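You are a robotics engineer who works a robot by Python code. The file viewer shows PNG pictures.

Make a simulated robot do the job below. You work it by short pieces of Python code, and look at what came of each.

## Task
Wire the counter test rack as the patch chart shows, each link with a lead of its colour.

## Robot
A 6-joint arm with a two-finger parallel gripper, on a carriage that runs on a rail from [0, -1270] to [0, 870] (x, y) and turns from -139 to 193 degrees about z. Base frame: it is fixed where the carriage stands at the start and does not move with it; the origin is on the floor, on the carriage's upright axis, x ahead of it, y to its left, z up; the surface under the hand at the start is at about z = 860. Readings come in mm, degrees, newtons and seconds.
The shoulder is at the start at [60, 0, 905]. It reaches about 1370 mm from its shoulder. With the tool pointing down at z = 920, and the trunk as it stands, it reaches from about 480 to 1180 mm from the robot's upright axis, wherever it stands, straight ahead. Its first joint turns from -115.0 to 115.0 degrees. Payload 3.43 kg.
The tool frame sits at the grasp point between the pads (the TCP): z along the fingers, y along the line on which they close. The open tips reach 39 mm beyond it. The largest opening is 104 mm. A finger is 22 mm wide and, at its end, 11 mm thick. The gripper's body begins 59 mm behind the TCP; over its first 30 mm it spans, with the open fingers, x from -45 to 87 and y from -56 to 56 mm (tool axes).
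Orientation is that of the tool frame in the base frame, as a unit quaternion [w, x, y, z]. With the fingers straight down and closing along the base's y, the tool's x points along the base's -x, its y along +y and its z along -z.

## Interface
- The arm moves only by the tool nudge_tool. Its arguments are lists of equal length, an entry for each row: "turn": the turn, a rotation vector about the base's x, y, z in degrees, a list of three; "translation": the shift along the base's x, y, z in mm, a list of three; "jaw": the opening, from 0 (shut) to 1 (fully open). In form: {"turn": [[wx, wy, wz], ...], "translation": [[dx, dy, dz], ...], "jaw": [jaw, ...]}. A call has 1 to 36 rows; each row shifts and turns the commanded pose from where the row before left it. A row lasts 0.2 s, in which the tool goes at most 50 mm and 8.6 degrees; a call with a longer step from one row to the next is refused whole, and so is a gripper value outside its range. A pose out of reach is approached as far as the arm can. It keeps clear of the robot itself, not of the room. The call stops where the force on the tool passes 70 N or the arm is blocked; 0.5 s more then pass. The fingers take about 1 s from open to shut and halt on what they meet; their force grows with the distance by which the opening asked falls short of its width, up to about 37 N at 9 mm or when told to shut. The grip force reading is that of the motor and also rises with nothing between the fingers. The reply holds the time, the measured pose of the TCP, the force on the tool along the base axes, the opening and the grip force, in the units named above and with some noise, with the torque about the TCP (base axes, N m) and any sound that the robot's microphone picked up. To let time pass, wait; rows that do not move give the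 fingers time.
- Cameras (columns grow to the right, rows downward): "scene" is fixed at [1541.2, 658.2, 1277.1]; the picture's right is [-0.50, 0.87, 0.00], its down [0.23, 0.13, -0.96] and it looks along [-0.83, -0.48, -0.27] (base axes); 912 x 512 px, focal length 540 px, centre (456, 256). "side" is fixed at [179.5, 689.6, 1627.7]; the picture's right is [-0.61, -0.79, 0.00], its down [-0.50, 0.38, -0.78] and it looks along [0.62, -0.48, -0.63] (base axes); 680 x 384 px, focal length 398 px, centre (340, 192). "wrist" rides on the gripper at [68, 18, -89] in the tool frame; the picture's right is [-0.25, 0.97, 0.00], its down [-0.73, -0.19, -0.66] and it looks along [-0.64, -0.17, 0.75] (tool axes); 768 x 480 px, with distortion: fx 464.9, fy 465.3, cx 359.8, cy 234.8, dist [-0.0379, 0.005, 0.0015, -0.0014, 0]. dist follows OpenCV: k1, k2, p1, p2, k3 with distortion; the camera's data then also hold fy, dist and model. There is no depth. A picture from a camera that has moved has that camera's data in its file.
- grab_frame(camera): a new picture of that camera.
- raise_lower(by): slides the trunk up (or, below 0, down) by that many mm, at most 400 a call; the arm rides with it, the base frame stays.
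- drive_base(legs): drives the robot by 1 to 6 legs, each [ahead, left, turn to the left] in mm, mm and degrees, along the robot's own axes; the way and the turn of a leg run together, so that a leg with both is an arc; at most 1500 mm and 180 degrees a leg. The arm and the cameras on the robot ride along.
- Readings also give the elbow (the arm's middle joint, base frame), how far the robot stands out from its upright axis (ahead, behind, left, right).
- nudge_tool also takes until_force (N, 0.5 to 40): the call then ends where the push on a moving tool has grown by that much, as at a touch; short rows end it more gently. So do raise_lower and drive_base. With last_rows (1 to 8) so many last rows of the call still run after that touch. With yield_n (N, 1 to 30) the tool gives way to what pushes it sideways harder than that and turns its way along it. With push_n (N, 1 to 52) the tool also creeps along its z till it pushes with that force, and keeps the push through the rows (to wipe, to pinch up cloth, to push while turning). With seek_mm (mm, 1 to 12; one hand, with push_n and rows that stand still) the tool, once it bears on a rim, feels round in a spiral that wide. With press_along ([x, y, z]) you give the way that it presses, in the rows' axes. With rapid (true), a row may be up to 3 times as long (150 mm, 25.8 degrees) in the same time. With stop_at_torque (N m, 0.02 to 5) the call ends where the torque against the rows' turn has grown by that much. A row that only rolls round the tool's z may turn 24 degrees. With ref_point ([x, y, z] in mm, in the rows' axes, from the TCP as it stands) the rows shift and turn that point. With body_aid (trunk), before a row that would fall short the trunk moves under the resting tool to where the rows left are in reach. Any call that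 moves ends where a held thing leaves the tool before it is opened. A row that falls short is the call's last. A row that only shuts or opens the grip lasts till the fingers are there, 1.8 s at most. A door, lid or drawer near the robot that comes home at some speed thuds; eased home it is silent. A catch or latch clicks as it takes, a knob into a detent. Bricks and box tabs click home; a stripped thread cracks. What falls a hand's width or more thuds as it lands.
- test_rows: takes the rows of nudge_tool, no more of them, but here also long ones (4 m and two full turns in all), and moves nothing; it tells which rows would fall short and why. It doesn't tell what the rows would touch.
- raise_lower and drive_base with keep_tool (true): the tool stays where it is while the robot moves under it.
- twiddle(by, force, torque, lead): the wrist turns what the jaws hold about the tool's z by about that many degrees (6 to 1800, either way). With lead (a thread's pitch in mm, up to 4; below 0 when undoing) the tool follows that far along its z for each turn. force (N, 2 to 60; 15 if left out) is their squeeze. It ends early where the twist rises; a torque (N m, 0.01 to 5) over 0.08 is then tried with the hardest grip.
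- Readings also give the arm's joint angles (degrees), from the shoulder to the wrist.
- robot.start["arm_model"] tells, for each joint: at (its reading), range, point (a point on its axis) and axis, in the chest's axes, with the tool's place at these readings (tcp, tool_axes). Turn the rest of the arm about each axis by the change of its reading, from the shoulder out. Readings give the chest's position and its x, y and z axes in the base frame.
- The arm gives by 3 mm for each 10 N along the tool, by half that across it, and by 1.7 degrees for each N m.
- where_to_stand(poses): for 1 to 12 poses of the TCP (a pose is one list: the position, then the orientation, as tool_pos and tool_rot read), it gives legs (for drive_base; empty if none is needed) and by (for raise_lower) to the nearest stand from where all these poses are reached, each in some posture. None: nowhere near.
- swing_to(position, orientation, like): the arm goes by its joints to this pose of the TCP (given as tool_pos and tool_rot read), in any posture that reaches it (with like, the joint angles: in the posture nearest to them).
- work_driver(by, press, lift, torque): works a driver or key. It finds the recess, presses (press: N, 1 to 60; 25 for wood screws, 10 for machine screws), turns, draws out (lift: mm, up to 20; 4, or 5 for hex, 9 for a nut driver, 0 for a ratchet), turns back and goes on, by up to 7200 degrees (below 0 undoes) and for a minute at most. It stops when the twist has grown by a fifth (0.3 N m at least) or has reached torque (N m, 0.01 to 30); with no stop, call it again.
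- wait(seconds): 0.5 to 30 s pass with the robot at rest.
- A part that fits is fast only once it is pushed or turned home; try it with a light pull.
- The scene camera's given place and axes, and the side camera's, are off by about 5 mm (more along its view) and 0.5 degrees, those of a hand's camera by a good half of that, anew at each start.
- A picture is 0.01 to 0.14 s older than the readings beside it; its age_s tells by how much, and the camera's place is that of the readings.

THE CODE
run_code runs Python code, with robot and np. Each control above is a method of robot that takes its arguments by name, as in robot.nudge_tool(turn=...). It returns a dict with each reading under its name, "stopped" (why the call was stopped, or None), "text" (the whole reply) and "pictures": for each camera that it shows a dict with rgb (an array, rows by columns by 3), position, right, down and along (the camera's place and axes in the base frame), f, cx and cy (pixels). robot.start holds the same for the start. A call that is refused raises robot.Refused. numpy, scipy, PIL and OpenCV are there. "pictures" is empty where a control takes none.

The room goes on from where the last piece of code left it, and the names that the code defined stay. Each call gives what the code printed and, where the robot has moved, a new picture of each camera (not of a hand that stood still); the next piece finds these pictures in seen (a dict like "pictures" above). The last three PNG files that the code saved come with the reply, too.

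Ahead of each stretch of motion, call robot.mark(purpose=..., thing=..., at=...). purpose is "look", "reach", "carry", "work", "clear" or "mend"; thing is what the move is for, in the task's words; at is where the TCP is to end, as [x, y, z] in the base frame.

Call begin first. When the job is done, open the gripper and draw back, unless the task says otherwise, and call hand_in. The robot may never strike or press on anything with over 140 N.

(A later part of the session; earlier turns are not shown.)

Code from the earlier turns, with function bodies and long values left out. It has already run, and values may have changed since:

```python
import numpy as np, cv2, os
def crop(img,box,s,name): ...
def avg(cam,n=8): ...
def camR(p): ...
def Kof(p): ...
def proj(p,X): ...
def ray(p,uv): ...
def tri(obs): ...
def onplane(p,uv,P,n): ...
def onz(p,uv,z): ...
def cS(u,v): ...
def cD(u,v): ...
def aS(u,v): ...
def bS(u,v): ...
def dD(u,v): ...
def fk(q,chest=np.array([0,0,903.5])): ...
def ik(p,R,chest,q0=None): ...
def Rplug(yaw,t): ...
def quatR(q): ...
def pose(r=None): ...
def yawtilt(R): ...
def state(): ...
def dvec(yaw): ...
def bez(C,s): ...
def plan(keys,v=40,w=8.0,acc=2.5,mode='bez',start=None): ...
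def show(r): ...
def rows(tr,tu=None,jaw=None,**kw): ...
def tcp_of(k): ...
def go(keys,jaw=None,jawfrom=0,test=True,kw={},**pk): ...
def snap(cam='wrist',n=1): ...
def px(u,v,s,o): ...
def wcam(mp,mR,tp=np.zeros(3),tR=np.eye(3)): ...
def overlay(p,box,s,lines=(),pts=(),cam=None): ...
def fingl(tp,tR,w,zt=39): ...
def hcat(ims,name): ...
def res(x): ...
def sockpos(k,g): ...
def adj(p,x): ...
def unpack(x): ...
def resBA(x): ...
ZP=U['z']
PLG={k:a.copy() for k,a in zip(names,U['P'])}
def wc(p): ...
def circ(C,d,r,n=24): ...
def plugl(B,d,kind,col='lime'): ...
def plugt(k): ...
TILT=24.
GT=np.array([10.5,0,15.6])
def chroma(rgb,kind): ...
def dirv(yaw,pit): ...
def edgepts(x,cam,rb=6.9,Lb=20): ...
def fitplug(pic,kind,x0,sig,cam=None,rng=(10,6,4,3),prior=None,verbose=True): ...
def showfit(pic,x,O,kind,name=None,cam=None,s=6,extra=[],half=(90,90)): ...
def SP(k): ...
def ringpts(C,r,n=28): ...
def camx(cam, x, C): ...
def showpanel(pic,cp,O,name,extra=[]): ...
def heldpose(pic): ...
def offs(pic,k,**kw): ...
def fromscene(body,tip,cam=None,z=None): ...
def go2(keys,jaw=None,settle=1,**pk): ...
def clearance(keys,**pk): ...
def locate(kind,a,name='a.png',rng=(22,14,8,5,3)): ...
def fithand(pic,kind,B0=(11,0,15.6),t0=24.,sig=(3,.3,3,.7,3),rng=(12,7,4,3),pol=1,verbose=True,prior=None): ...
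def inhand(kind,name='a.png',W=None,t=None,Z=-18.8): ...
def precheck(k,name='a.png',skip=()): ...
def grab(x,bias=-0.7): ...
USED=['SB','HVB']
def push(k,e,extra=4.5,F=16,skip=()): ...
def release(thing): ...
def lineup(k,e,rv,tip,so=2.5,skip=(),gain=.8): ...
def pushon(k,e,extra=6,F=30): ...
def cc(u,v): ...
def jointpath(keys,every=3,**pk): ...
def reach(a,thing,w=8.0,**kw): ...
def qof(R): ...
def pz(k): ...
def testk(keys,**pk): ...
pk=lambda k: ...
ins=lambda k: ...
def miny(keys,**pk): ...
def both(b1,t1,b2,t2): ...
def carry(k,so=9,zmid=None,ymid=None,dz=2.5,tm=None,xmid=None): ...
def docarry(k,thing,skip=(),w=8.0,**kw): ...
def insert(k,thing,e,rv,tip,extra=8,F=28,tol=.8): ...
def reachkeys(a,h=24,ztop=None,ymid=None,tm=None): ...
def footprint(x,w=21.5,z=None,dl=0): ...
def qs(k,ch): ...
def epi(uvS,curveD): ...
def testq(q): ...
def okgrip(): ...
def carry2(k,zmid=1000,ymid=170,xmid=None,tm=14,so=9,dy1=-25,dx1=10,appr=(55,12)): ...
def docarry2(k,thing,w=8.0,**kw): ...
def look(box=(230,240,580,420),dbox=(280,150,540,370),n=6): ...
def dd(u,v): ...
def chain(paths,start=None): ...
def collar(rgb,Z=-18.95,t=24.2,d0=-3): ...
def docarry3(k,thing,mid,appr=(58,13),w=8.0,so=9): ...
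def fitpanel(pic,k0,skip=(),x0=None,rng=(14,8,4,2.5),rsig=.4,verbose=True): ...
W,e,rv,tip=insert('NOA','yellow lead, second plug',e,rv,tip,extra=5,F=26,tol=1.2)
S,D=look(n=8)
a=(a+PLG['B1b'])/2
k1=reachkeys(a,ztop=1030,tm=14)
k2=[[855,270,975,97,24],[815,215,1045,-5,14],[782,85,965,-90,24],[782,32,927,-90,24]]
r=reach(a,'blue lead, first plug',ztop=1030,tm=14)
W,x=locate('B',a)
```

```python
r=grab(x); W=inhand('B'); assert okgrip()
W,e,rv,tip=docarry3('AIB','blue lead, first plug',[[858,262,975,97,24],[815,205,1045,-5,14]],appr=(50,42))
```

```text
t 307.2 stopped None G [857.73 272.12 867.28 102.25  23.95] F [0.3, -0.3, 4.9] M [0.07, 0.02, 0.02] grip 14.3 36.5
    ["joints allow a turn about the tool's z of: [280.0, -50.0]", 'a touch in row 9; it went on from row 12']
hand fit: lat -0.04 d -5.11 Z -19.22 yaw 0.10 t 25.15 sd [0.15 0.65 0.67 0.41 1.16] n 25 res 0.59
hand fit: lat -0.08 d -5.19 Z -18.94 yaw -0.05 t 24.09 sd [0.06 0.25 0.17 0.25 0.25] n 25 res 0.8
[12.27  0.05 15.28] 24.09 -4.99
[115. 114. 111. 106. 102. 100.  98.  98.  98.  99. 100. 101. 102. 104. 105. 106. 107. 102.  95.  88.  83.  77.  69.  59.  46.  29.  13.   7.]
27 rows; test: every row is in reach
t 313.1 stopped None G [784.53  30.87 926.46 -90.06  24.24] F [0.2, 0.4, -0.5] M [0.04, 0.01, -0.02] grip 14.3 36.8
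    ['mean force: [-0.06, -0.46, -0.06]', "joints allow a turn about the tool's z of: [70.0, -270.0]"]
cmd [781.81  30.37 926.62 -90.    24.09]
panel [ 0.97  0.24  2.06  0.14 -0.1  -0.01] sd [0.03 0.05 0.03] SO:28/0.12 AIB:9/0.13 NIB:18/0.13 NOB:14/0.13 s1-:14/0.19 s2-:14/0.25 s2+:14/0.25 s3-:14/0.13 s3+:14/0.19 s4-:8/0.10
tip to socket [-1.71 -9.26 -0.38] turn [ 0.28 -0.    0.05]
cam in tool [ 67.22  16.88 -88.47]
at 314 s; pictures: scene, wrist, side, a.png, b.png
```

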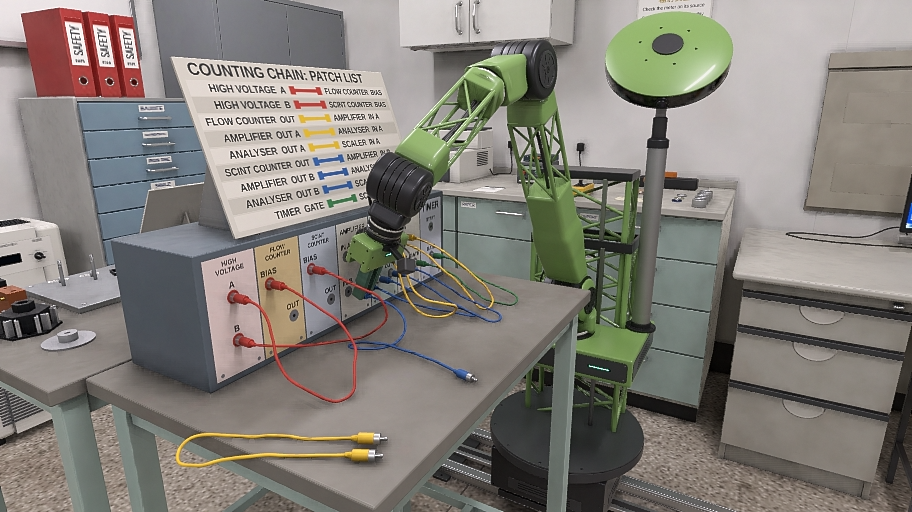

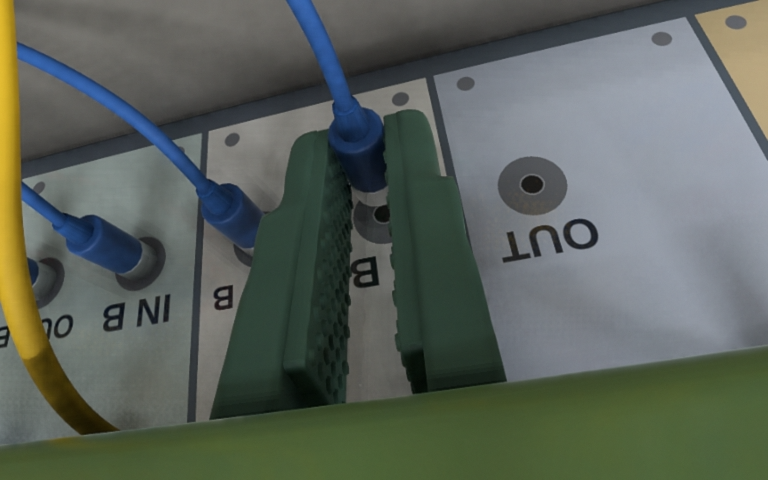

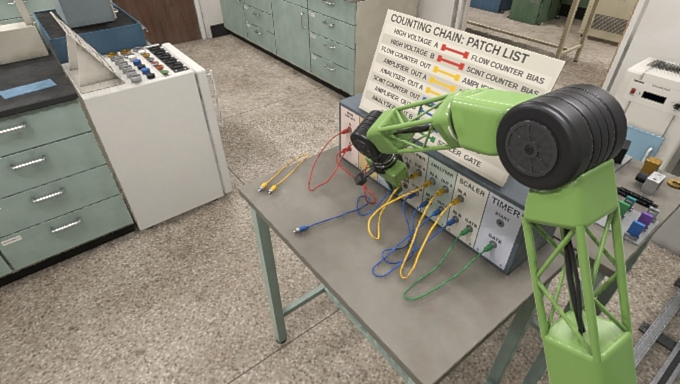

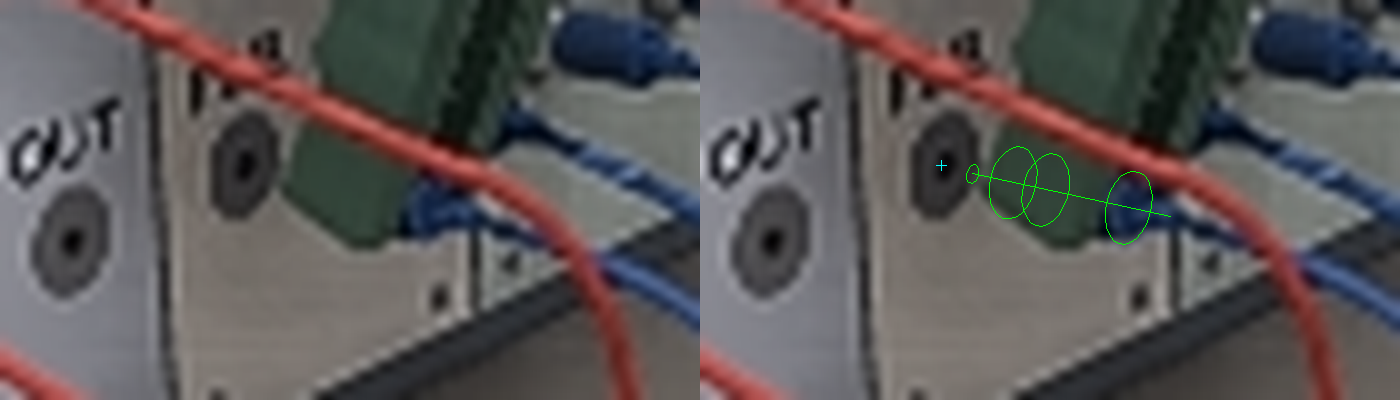

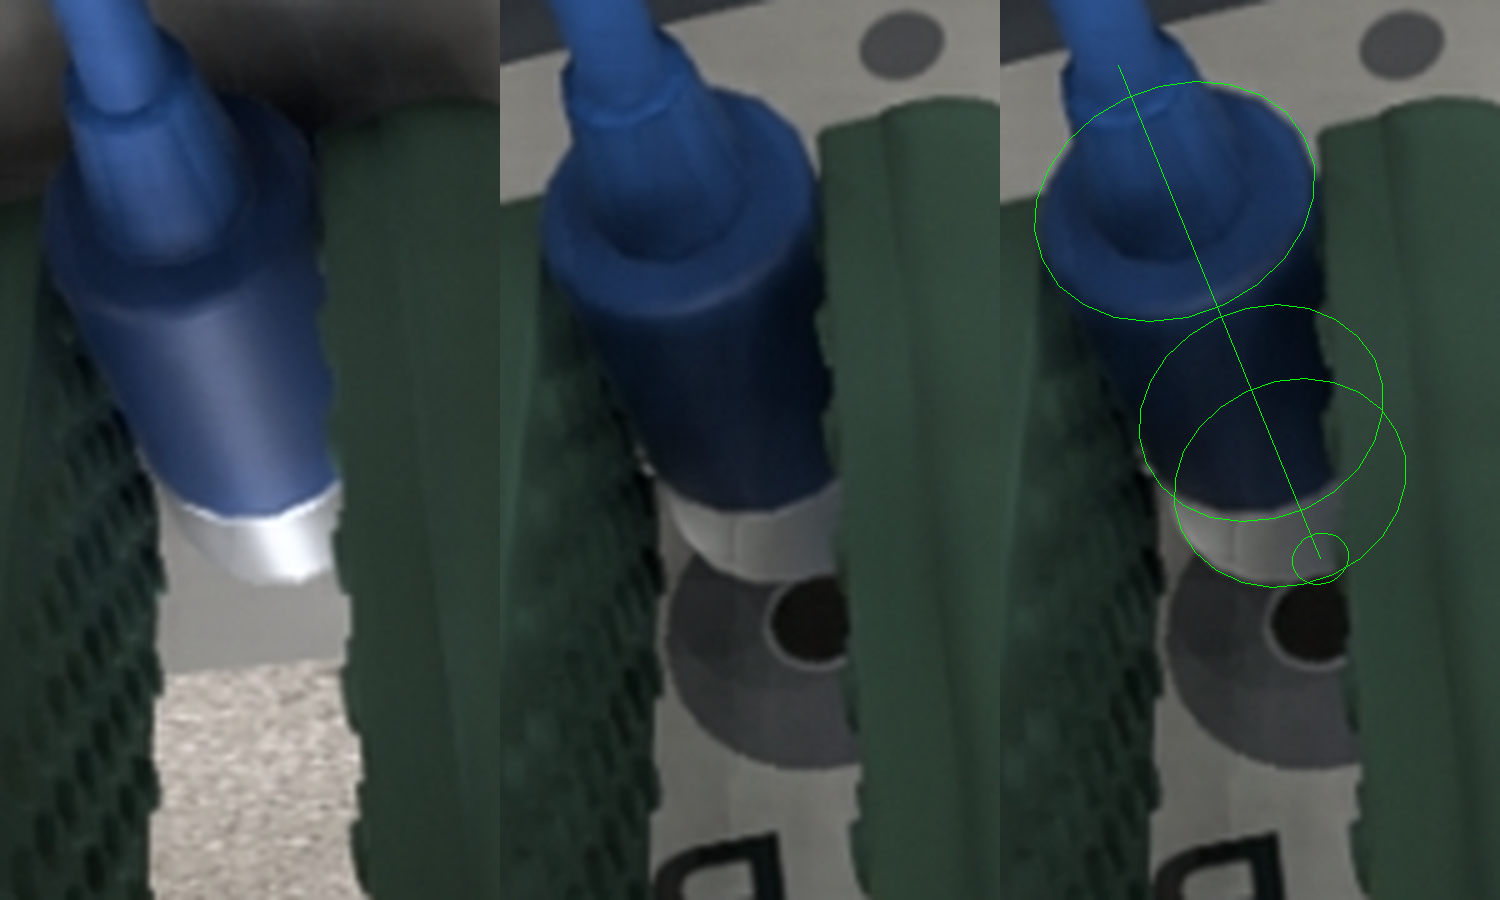

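```python
robot.mark(purpose='work',thing='blue lead, first plug',at=(pose()[0]+e+[0,-10,0]).round(1).tolist())
W,e,rv,tip=lineup('AIB',e,rv,tip,so=3.5,skip=USED)
S=snap('scene',8); D=snap('side',8)
hcat([overlay(S,(330,220,430,310),9),overlay(D,(365,145,445,217),11.25)],'a.png')
```

```text
t 314.6 stopped None G [782.19  26.07 925.56 -90.1   24.24] F [0.0, -0.9, -0.3] M [0.02, -0.02, -0.02] grip 14.3 36.5
    ['mean force: [-0.4, -0.04, 0.02]', "joints allow a turn about the tool's z of: [70.0, -270.0]"]
panel [-0.74  1.16  2.44  0.1   0.05 -0.06] sd [0.03 0.05 0.03] SO:28/0.13 AIB:6/0.12 AOB:5/0.27 NIB:18/0.12 NOB:19/0.24 s1-:14/0.24 s2-:14/0.31 s2+:14/0.19 s3-:14/0.24 s3+:14/0.19 s4-:9/0.14
tip to socket [-1.05 -3.54  0.9 ] turn [ 0.25 -0.    0.04]
   asked [-1.37 -5.76 -0.31] got [-0.66 -5.72 -1.28]
at 316 s; pictures: scene, wrist, side, a.png
```

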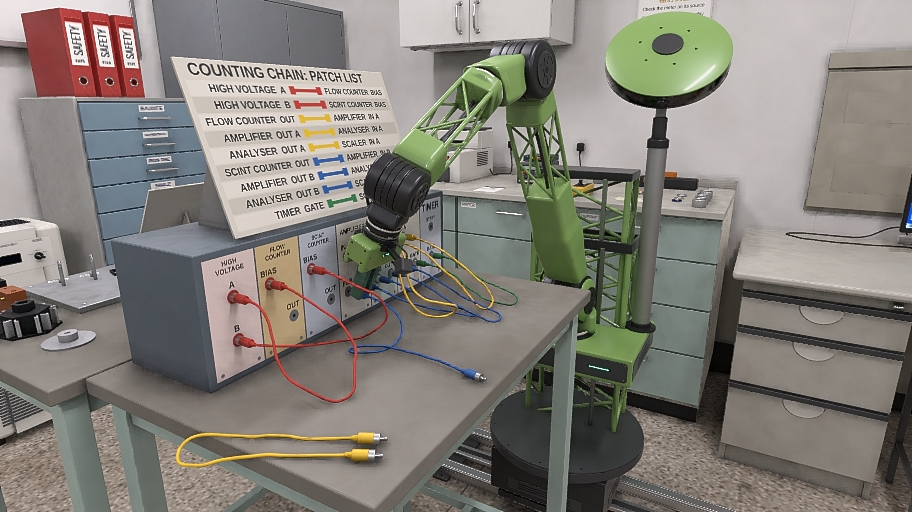

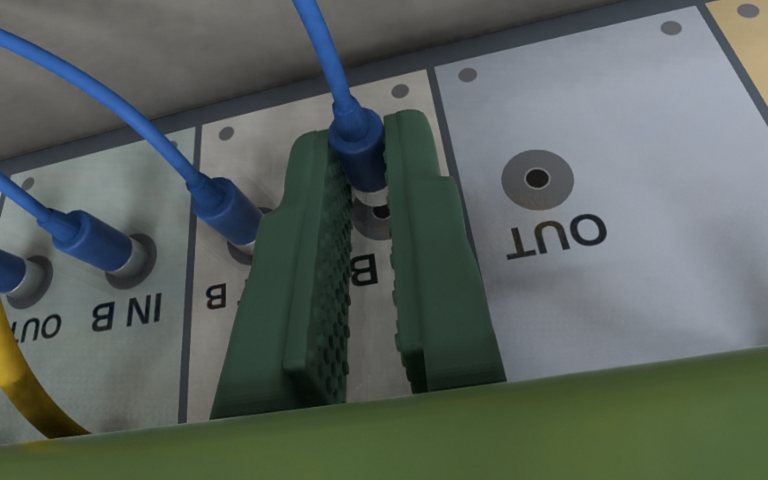

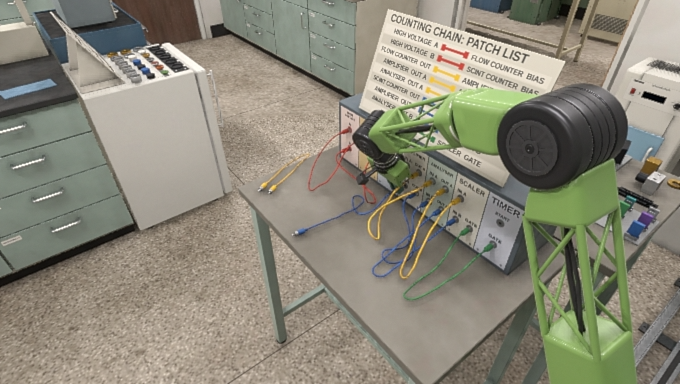

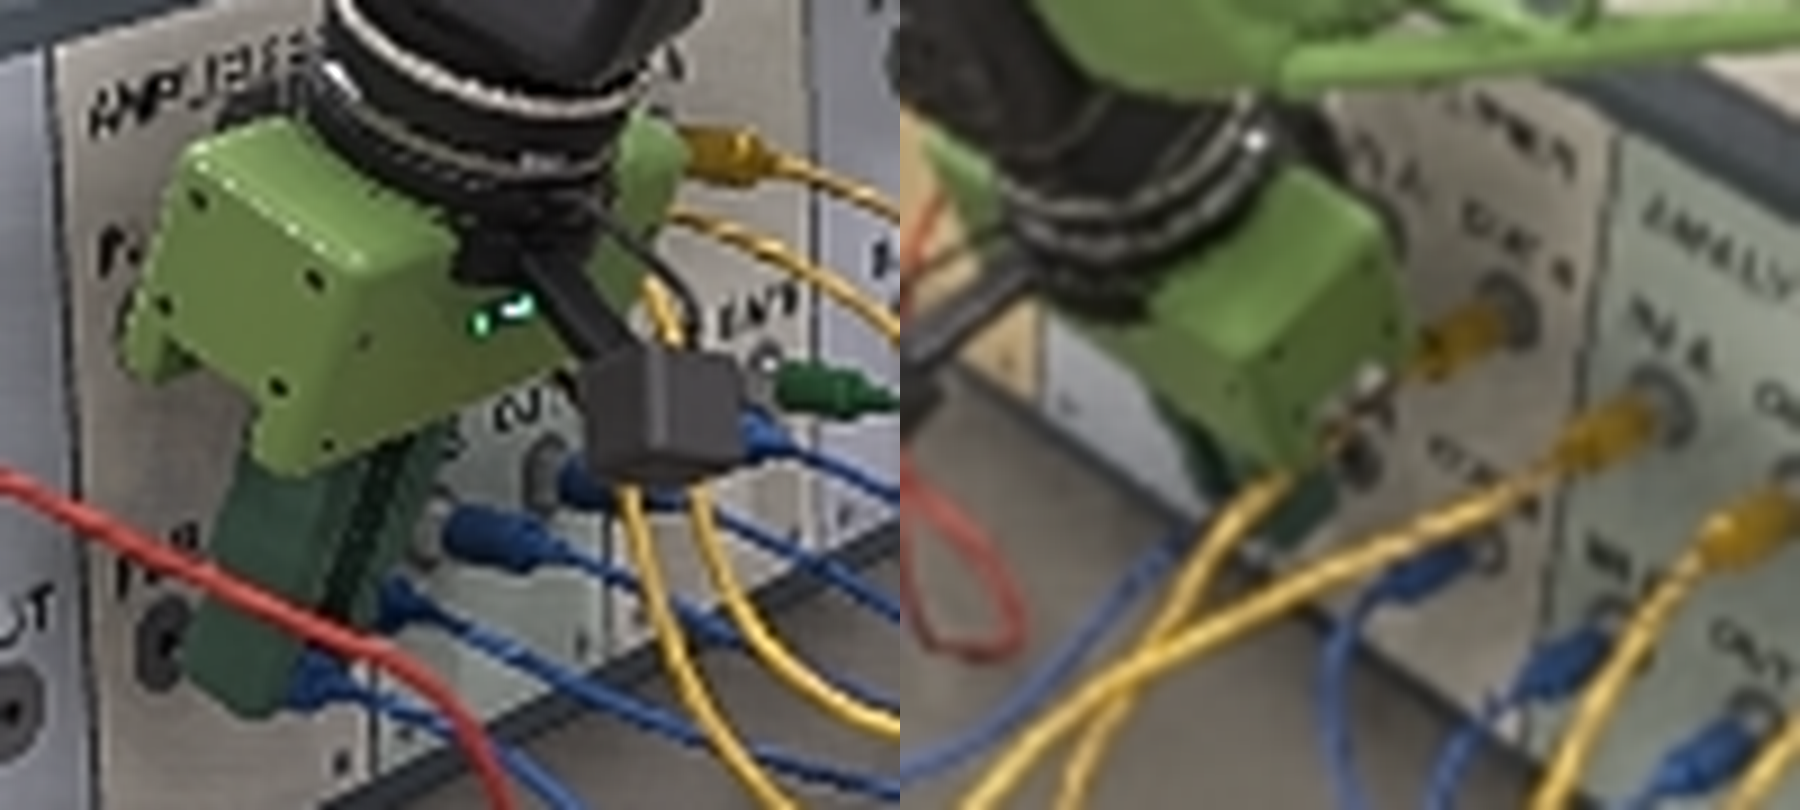

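```python
W,e=push('AIB',e*[.85,1,.75],skip=USED+['AIB'],extra=5.5,F=26)
```

```text
t 319.1 stopped None G [782.74  11.45 925.4  -90.32  23.67] F [-2.1, 16.9, -1.7] M [0.31, 0.02, -0.07] grip 14.3 37.0
    ["joints allow a turn about the tool's z of: [70.0, -270.0]", 'heard: snap']
panel [ 0.72  0.19  0.83 -0.03 -0.08 -0.1 ] sd [0.03 0.06 0.04] SO:28/0.13 AOB:14/0.14 NIB:18/0.12 NOB:13/0.13 s2-:14/0.25 s3-:14/0.13 s3+:14/0.25 s4-:7/0.11
tip to socket [-0.01 10.1  -0.18] turn [-0.46  0.    0.21]
overshoot 5.401010696065972
at 319 s; pictures: scene, wrist, side, b.png
```

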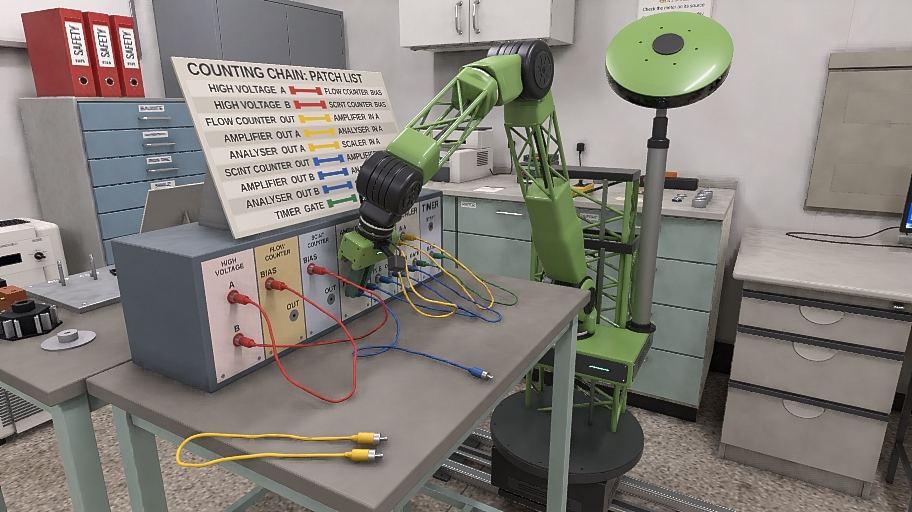

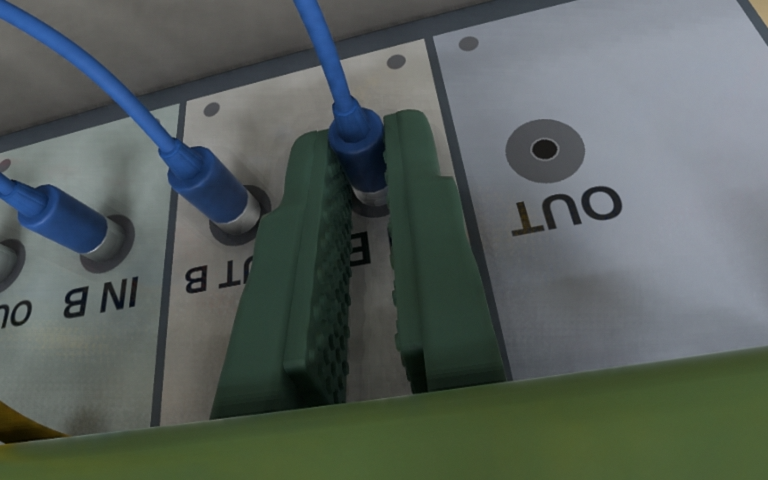

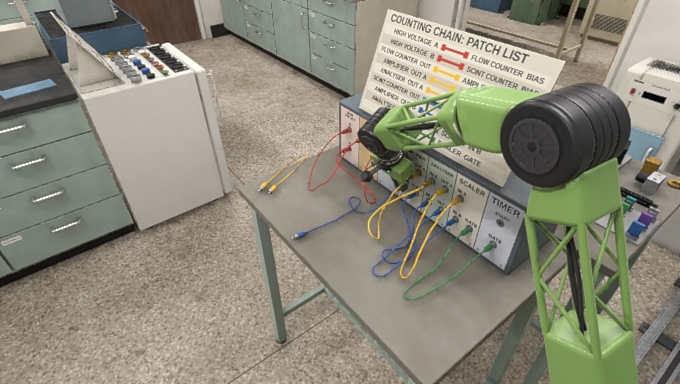

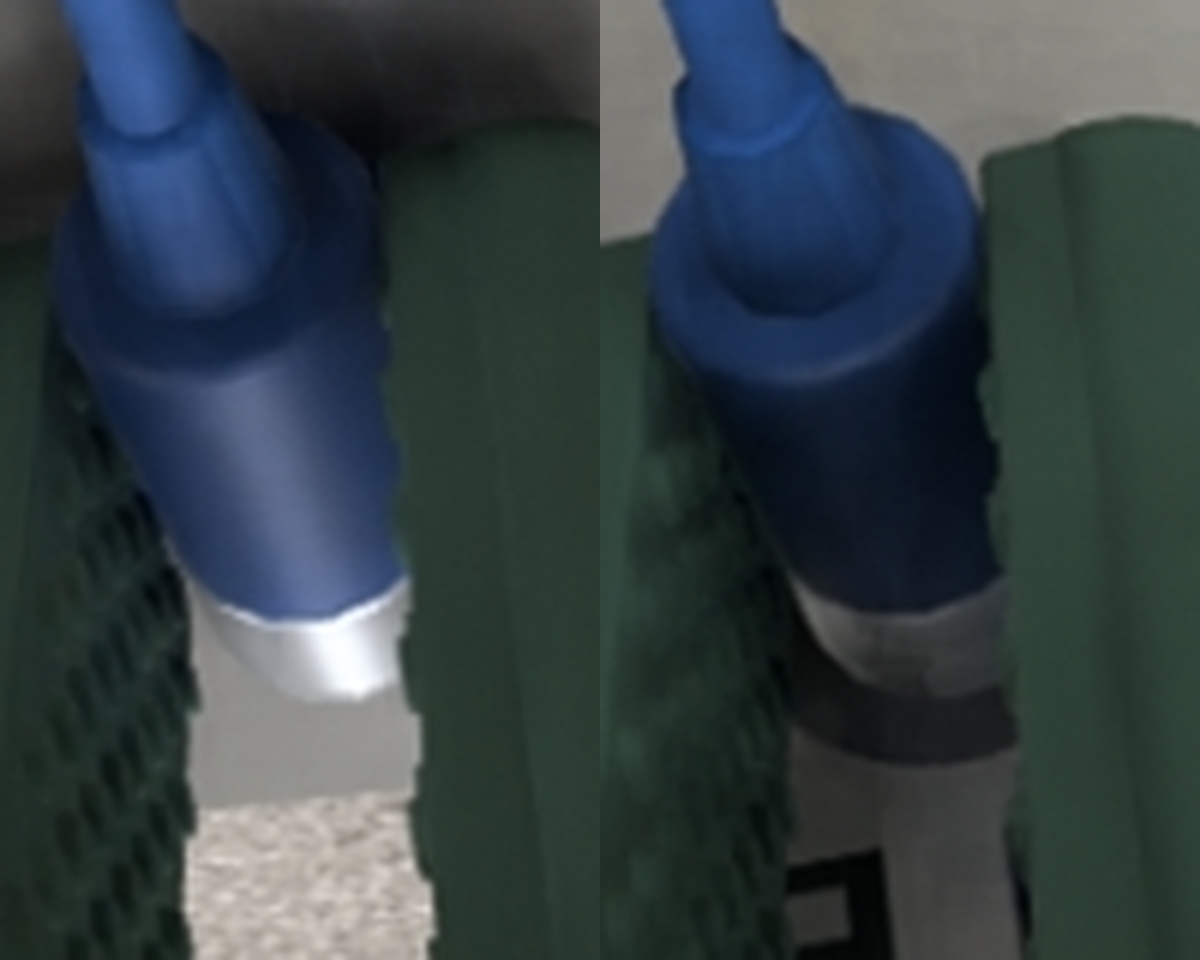

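```python
USED.append('AIB'); r=release('blue lead, first plug'); S,D=look(n=4)
```

```text
t 320.0 stopped None G [781.99  10.47 926.66 -90.54  24.24] F [-0.5, 0.4, 0.7] M [-0.01, -0.04, -0.02] grip 21.2 0.3
    ["joints allow a turn about the tool's z of: [70.0, -270.0]"]
at 320 s; pictures: scene, wrist, side, c.png, d.png
```

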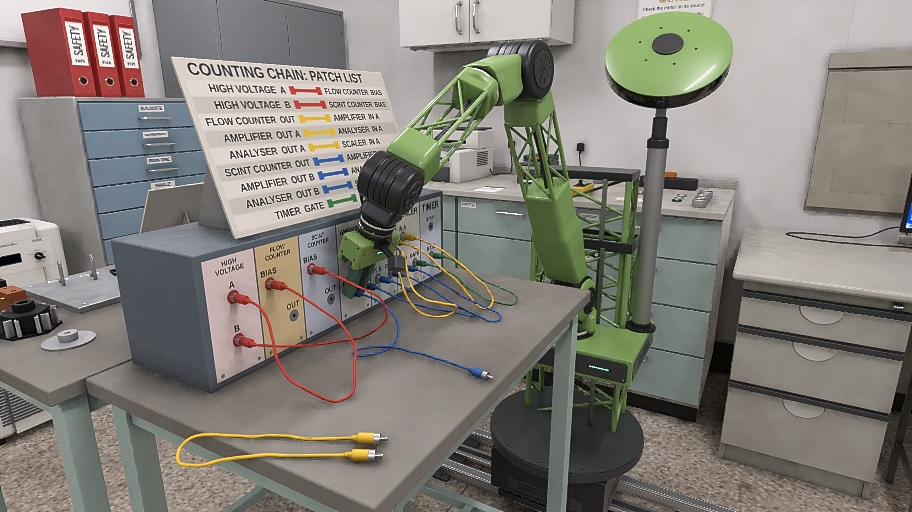

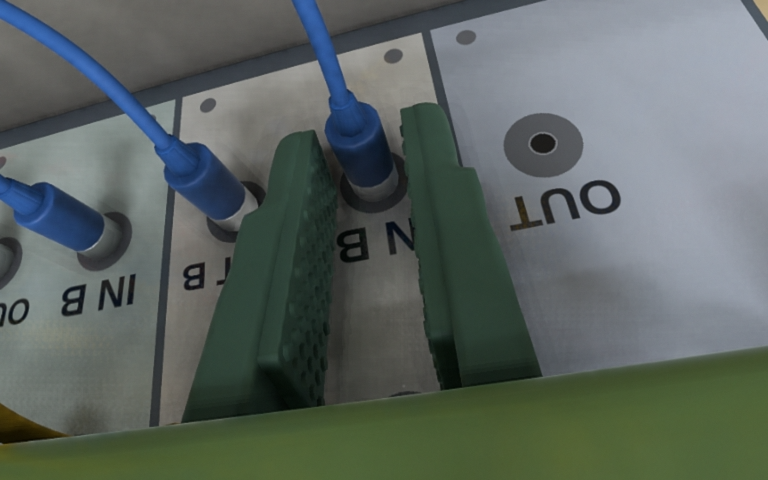

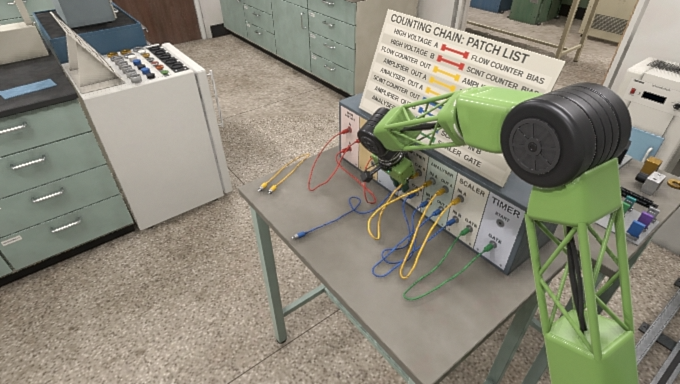

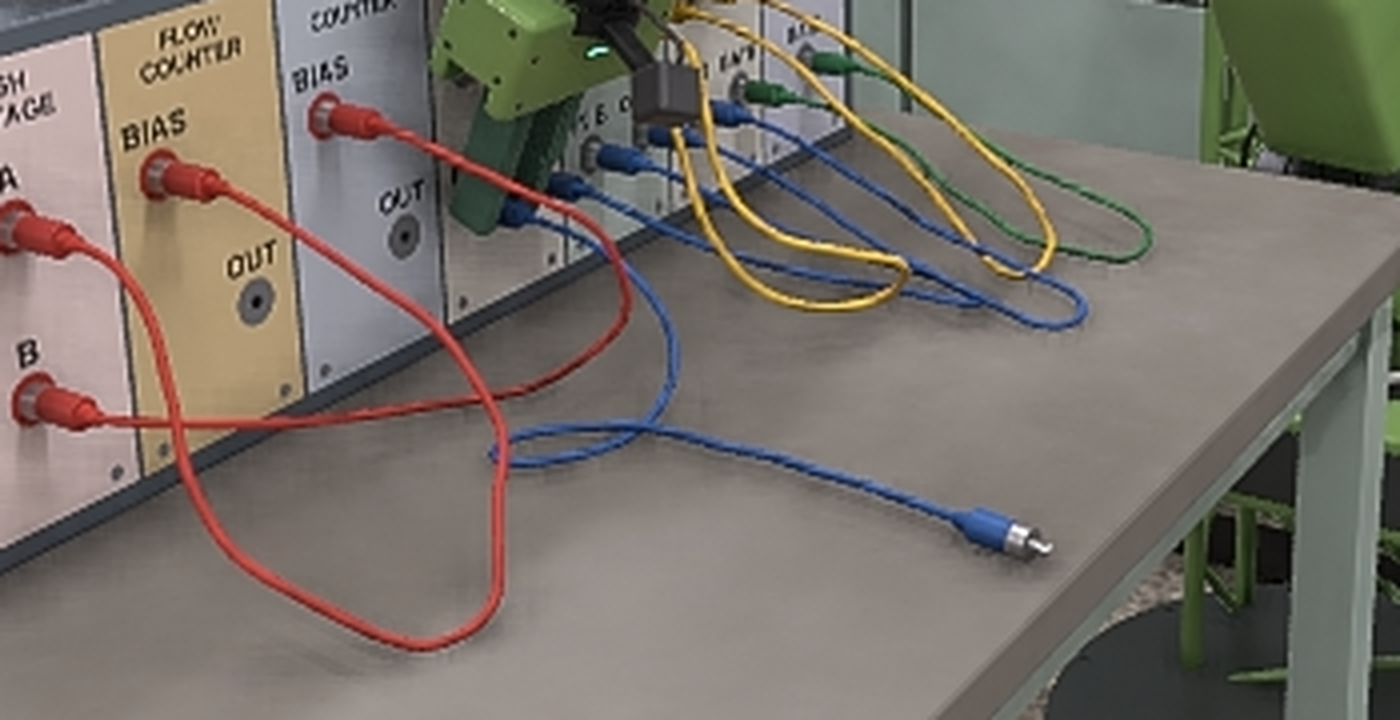

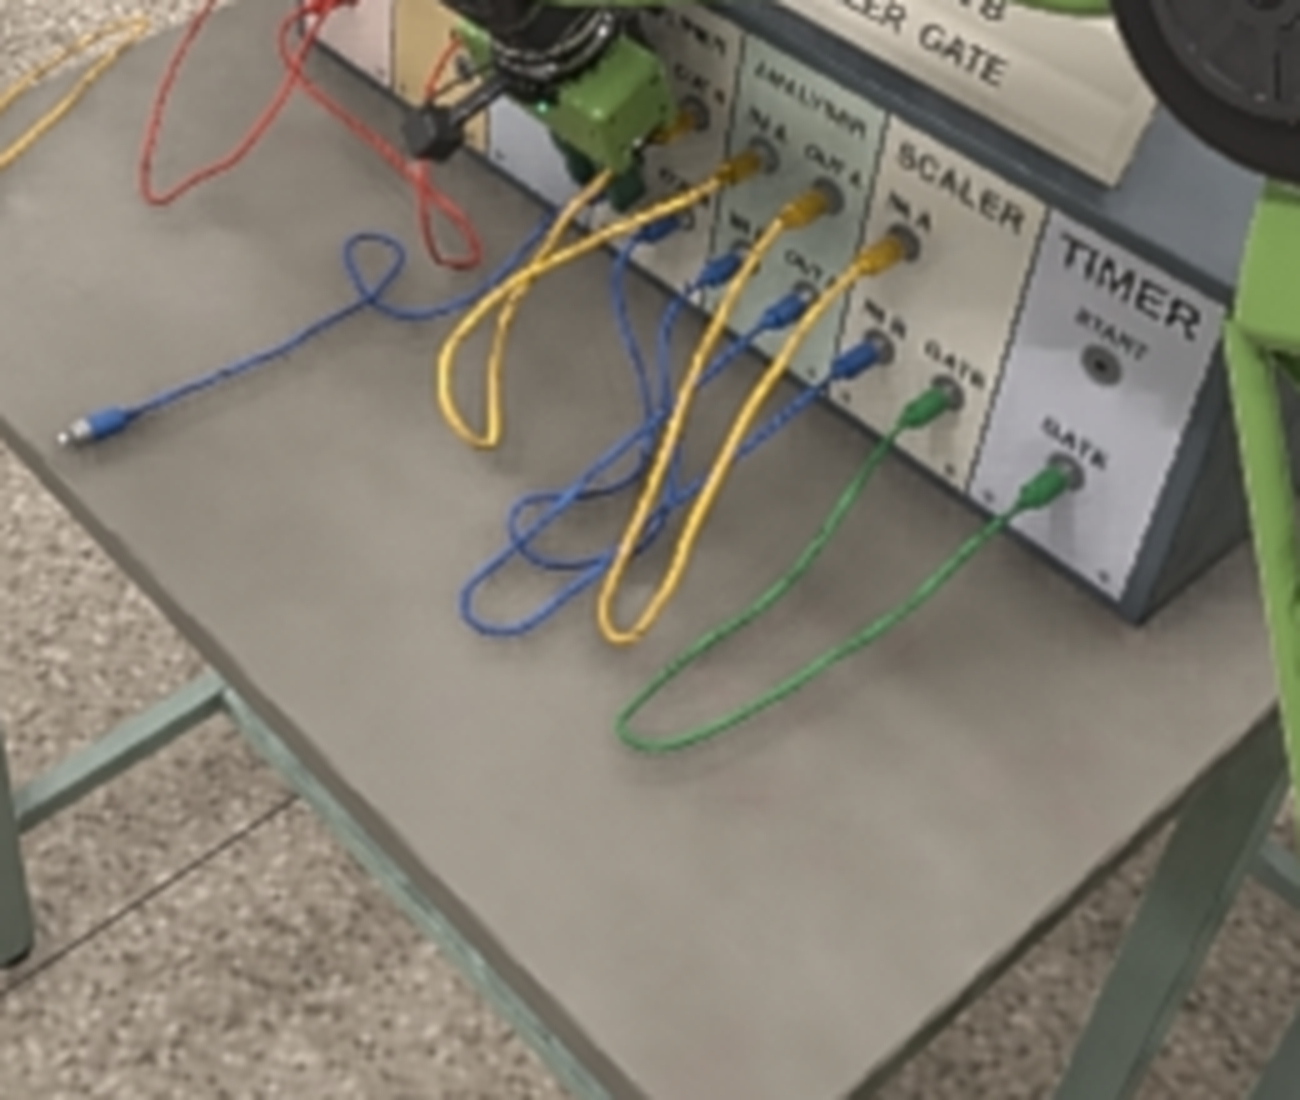

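```python
a=both((988,528),(1052,550),(106,422),(58,440)); print(a)
k1=reachkeys(a,ztop=1025,tm=14); k1[0]+=[0,5,25,0,0]; print(np.round(k1)); print(miny(k1).round(0))
robot.mark(purpose='reach',thing='blue lead, second plug',at=tcp_of([a[0],a[1],ZP,a[2],TILT]))
r=go2(k1); assert r is not None
W,x=locate('B',a)
overlay(W,(200,0,500,260),4,footprint(x),cam=wc(W)).save('b.png')
```

```text
[848.87 292.34  83.19] [849.21 294.18  80.69] z 866.1 [0.45, 0.26]
[849.04 293.26  81.57]
[[ 782.   35. 1007.  -91.   24.]
 [ 782.  140. 1050.  -73.   14.]
 [ 832.  298. 1035.   47.   14.]
 [ 847.  278.  950.   82.   24.]
 [ 848.  288.  890.   82.   24.]]
[-13. -10.   1.  25.  44.  59.  72.  84.  93. 103. 112. 122. 129. 132. 134. 136. 137. 138. 138. 138. 138. 137. 135. 133. 130. 130. 130.]
26 rows; test: every row is in reach
t 325.8 stopped None G [846.7  289.98 890.28  81.91  23.96] F [0.3, 0.5, 0.2] M [0.01, -0.06, 0.0] grip 21.2 0.0
    ["joints allow a turn about the tool's z of: [260.0, -70.0]"]
fit [849.42 294.06 867.53  82.17   1.25] sd [0.13 0.4  0.36 0.26 0.33] n 52 of 52 med res 0.21
at 326 s; pictures: scene, wrist, side, a.png, b.png
```

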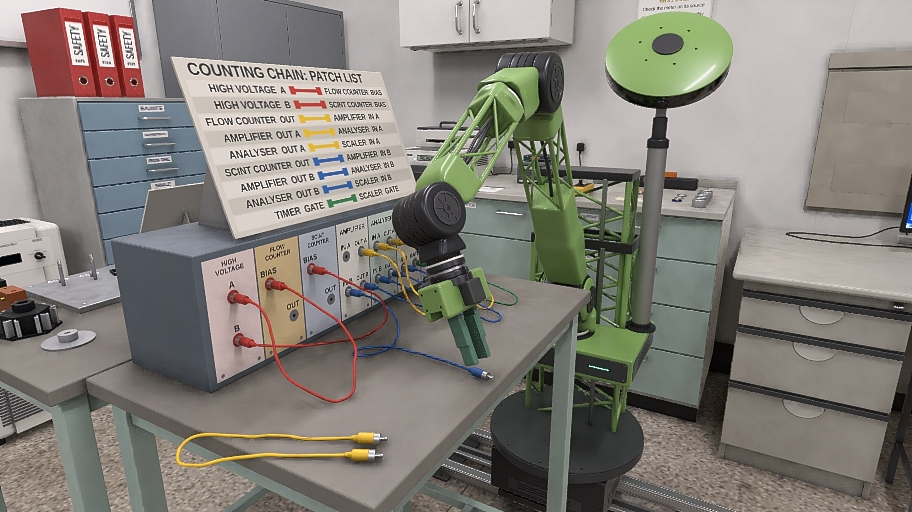

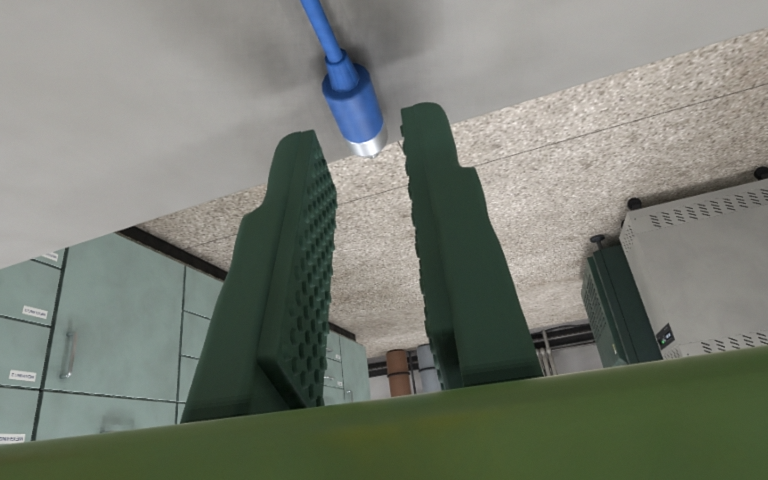

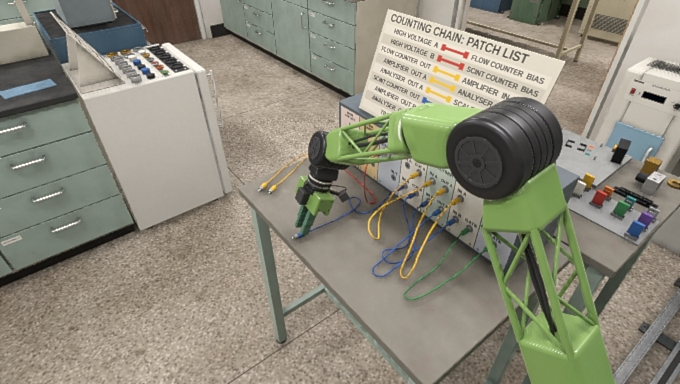

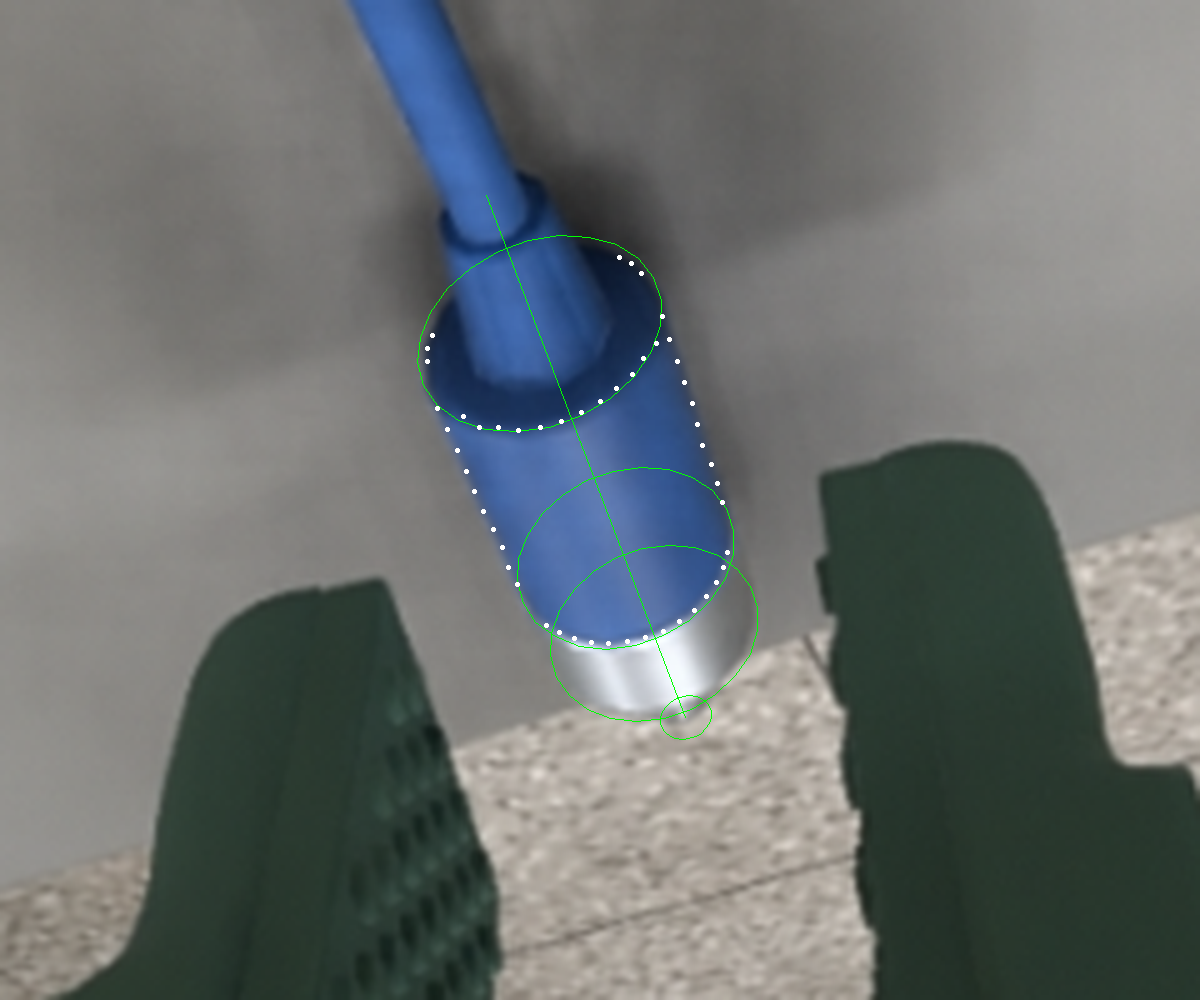

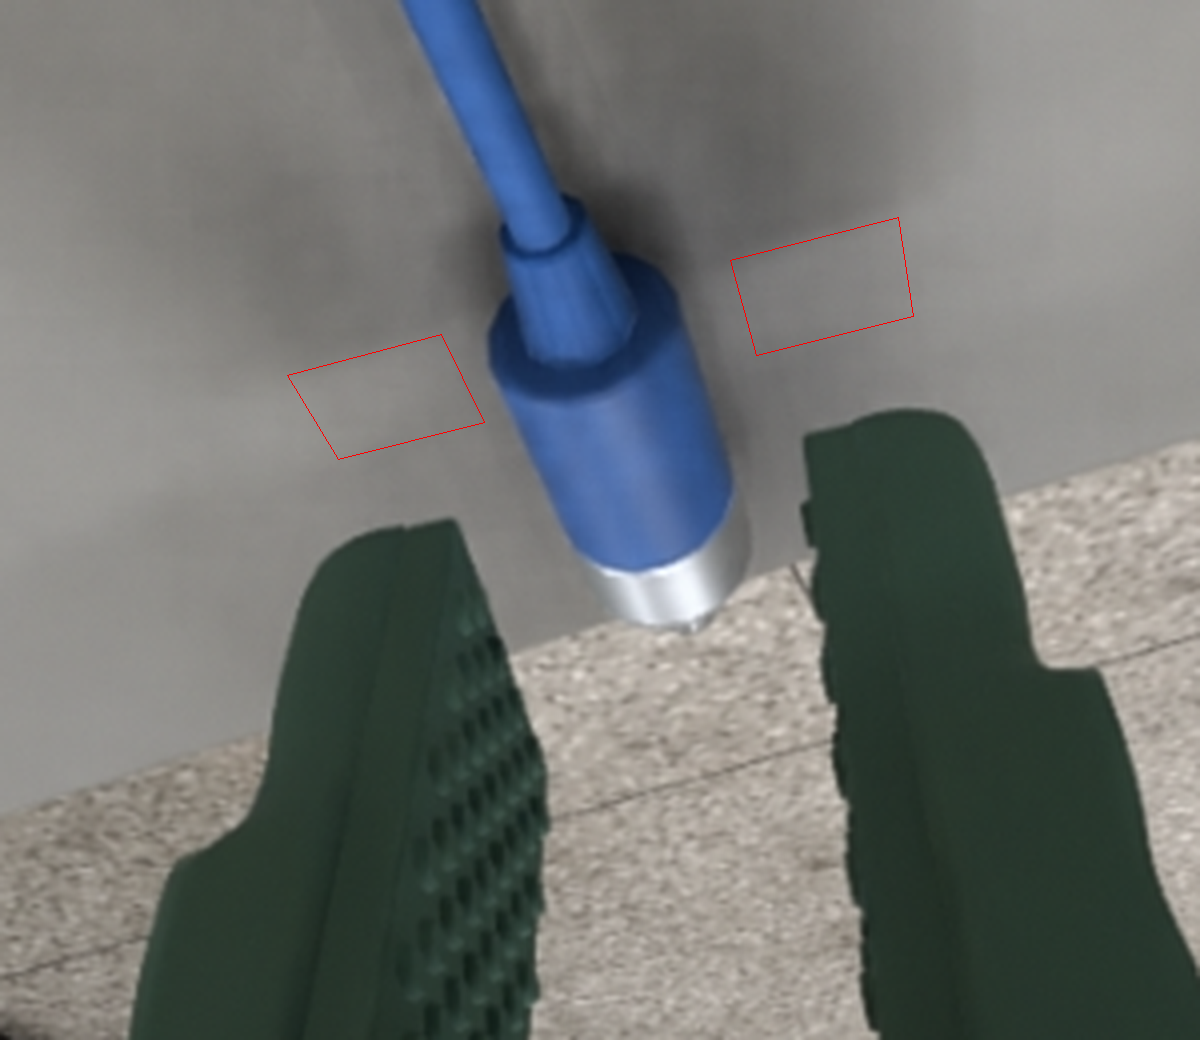

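```python
r=grab(x,bias=-1.4); W=inhand('B'); print(okgrip())
g=state(); e_=carry('SO')[-1]
mid=[[g[0],g[1]-15,985,g[3]-6,24],[845,205,1055,-15,14],[828,75,1040,-90,24]]
ks=[np.array(m,float) for m in mid]+[e_+[0,4,45,0,0],e_]
print(testk(ks)[:200]); print(miny(ks).round(0))
tr,tu,PP,RR=plan(ks)
for p_,R_ in list(zip(PP,RR.as_matrix()))[14:]:
    print((p_+R_@GT).round(0),np.round(yawtilt(R_),0))
```

```text
t 329.0 stopped None G [850.48 291.08 866.38  81.75  23.96] F [0.0, 0.3, 2.1] M [0.03, -0.02, -0.02] grip 13.8 36.6
    ["joints allow a turn about the tool's z of: [270.0, -70.0]", 'a touch in row 8; it went on from row 11']
hand fit: lat 0.05 d -1.53 Z -19.68 yaw 0.58 t 26.65 sd [0.19 0.73 0.73 0.48 1.34] n 23 res 0.4
hand fit: lat -0.13 d -1.90 Z -18.91 yaw 0.06 t 24.28 sd [0.07 0.32 0.2  0.26 0.4 ] n 24 res 0.45
[ 9.25  0.05 16.58] 24.28 -1.7
True
every row is in reach
[133. 132. 129. 126. 124. 122. 121. 121. 121. 121. 121. 121. 121. 120. 119. 113. 104.  97.  89.  82.  74.  63.  51.  36.  18.  12.  11.]
[ 841.  178. 1013.] [-14.  20.]
[ 840.  167. 1015.] [-21.  21.]
[ 839.  156. 1016.] [-29.  21.]
[ 838.  145. 1016.] [-36.  21.]
[ 837.  133. 1016.] [-44.  21.]
[ 836.  121. 1014.] [-52.  21.]
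[ 834.  108. 1010.] [-59.  22.]
[ 833.   94. 1005.] [-67.  22.]
[832.  79. 997.] [-74.  23.]
[831.  62. 983.] [-82.  23.]
[830.  42. 956.] [-89.  24.]
[830.  35. 934.] [-90.  24.]
[830.  34. 927.] [-90.  24.]
at 329 s; pictures: scene, wrist, side, a.png
```

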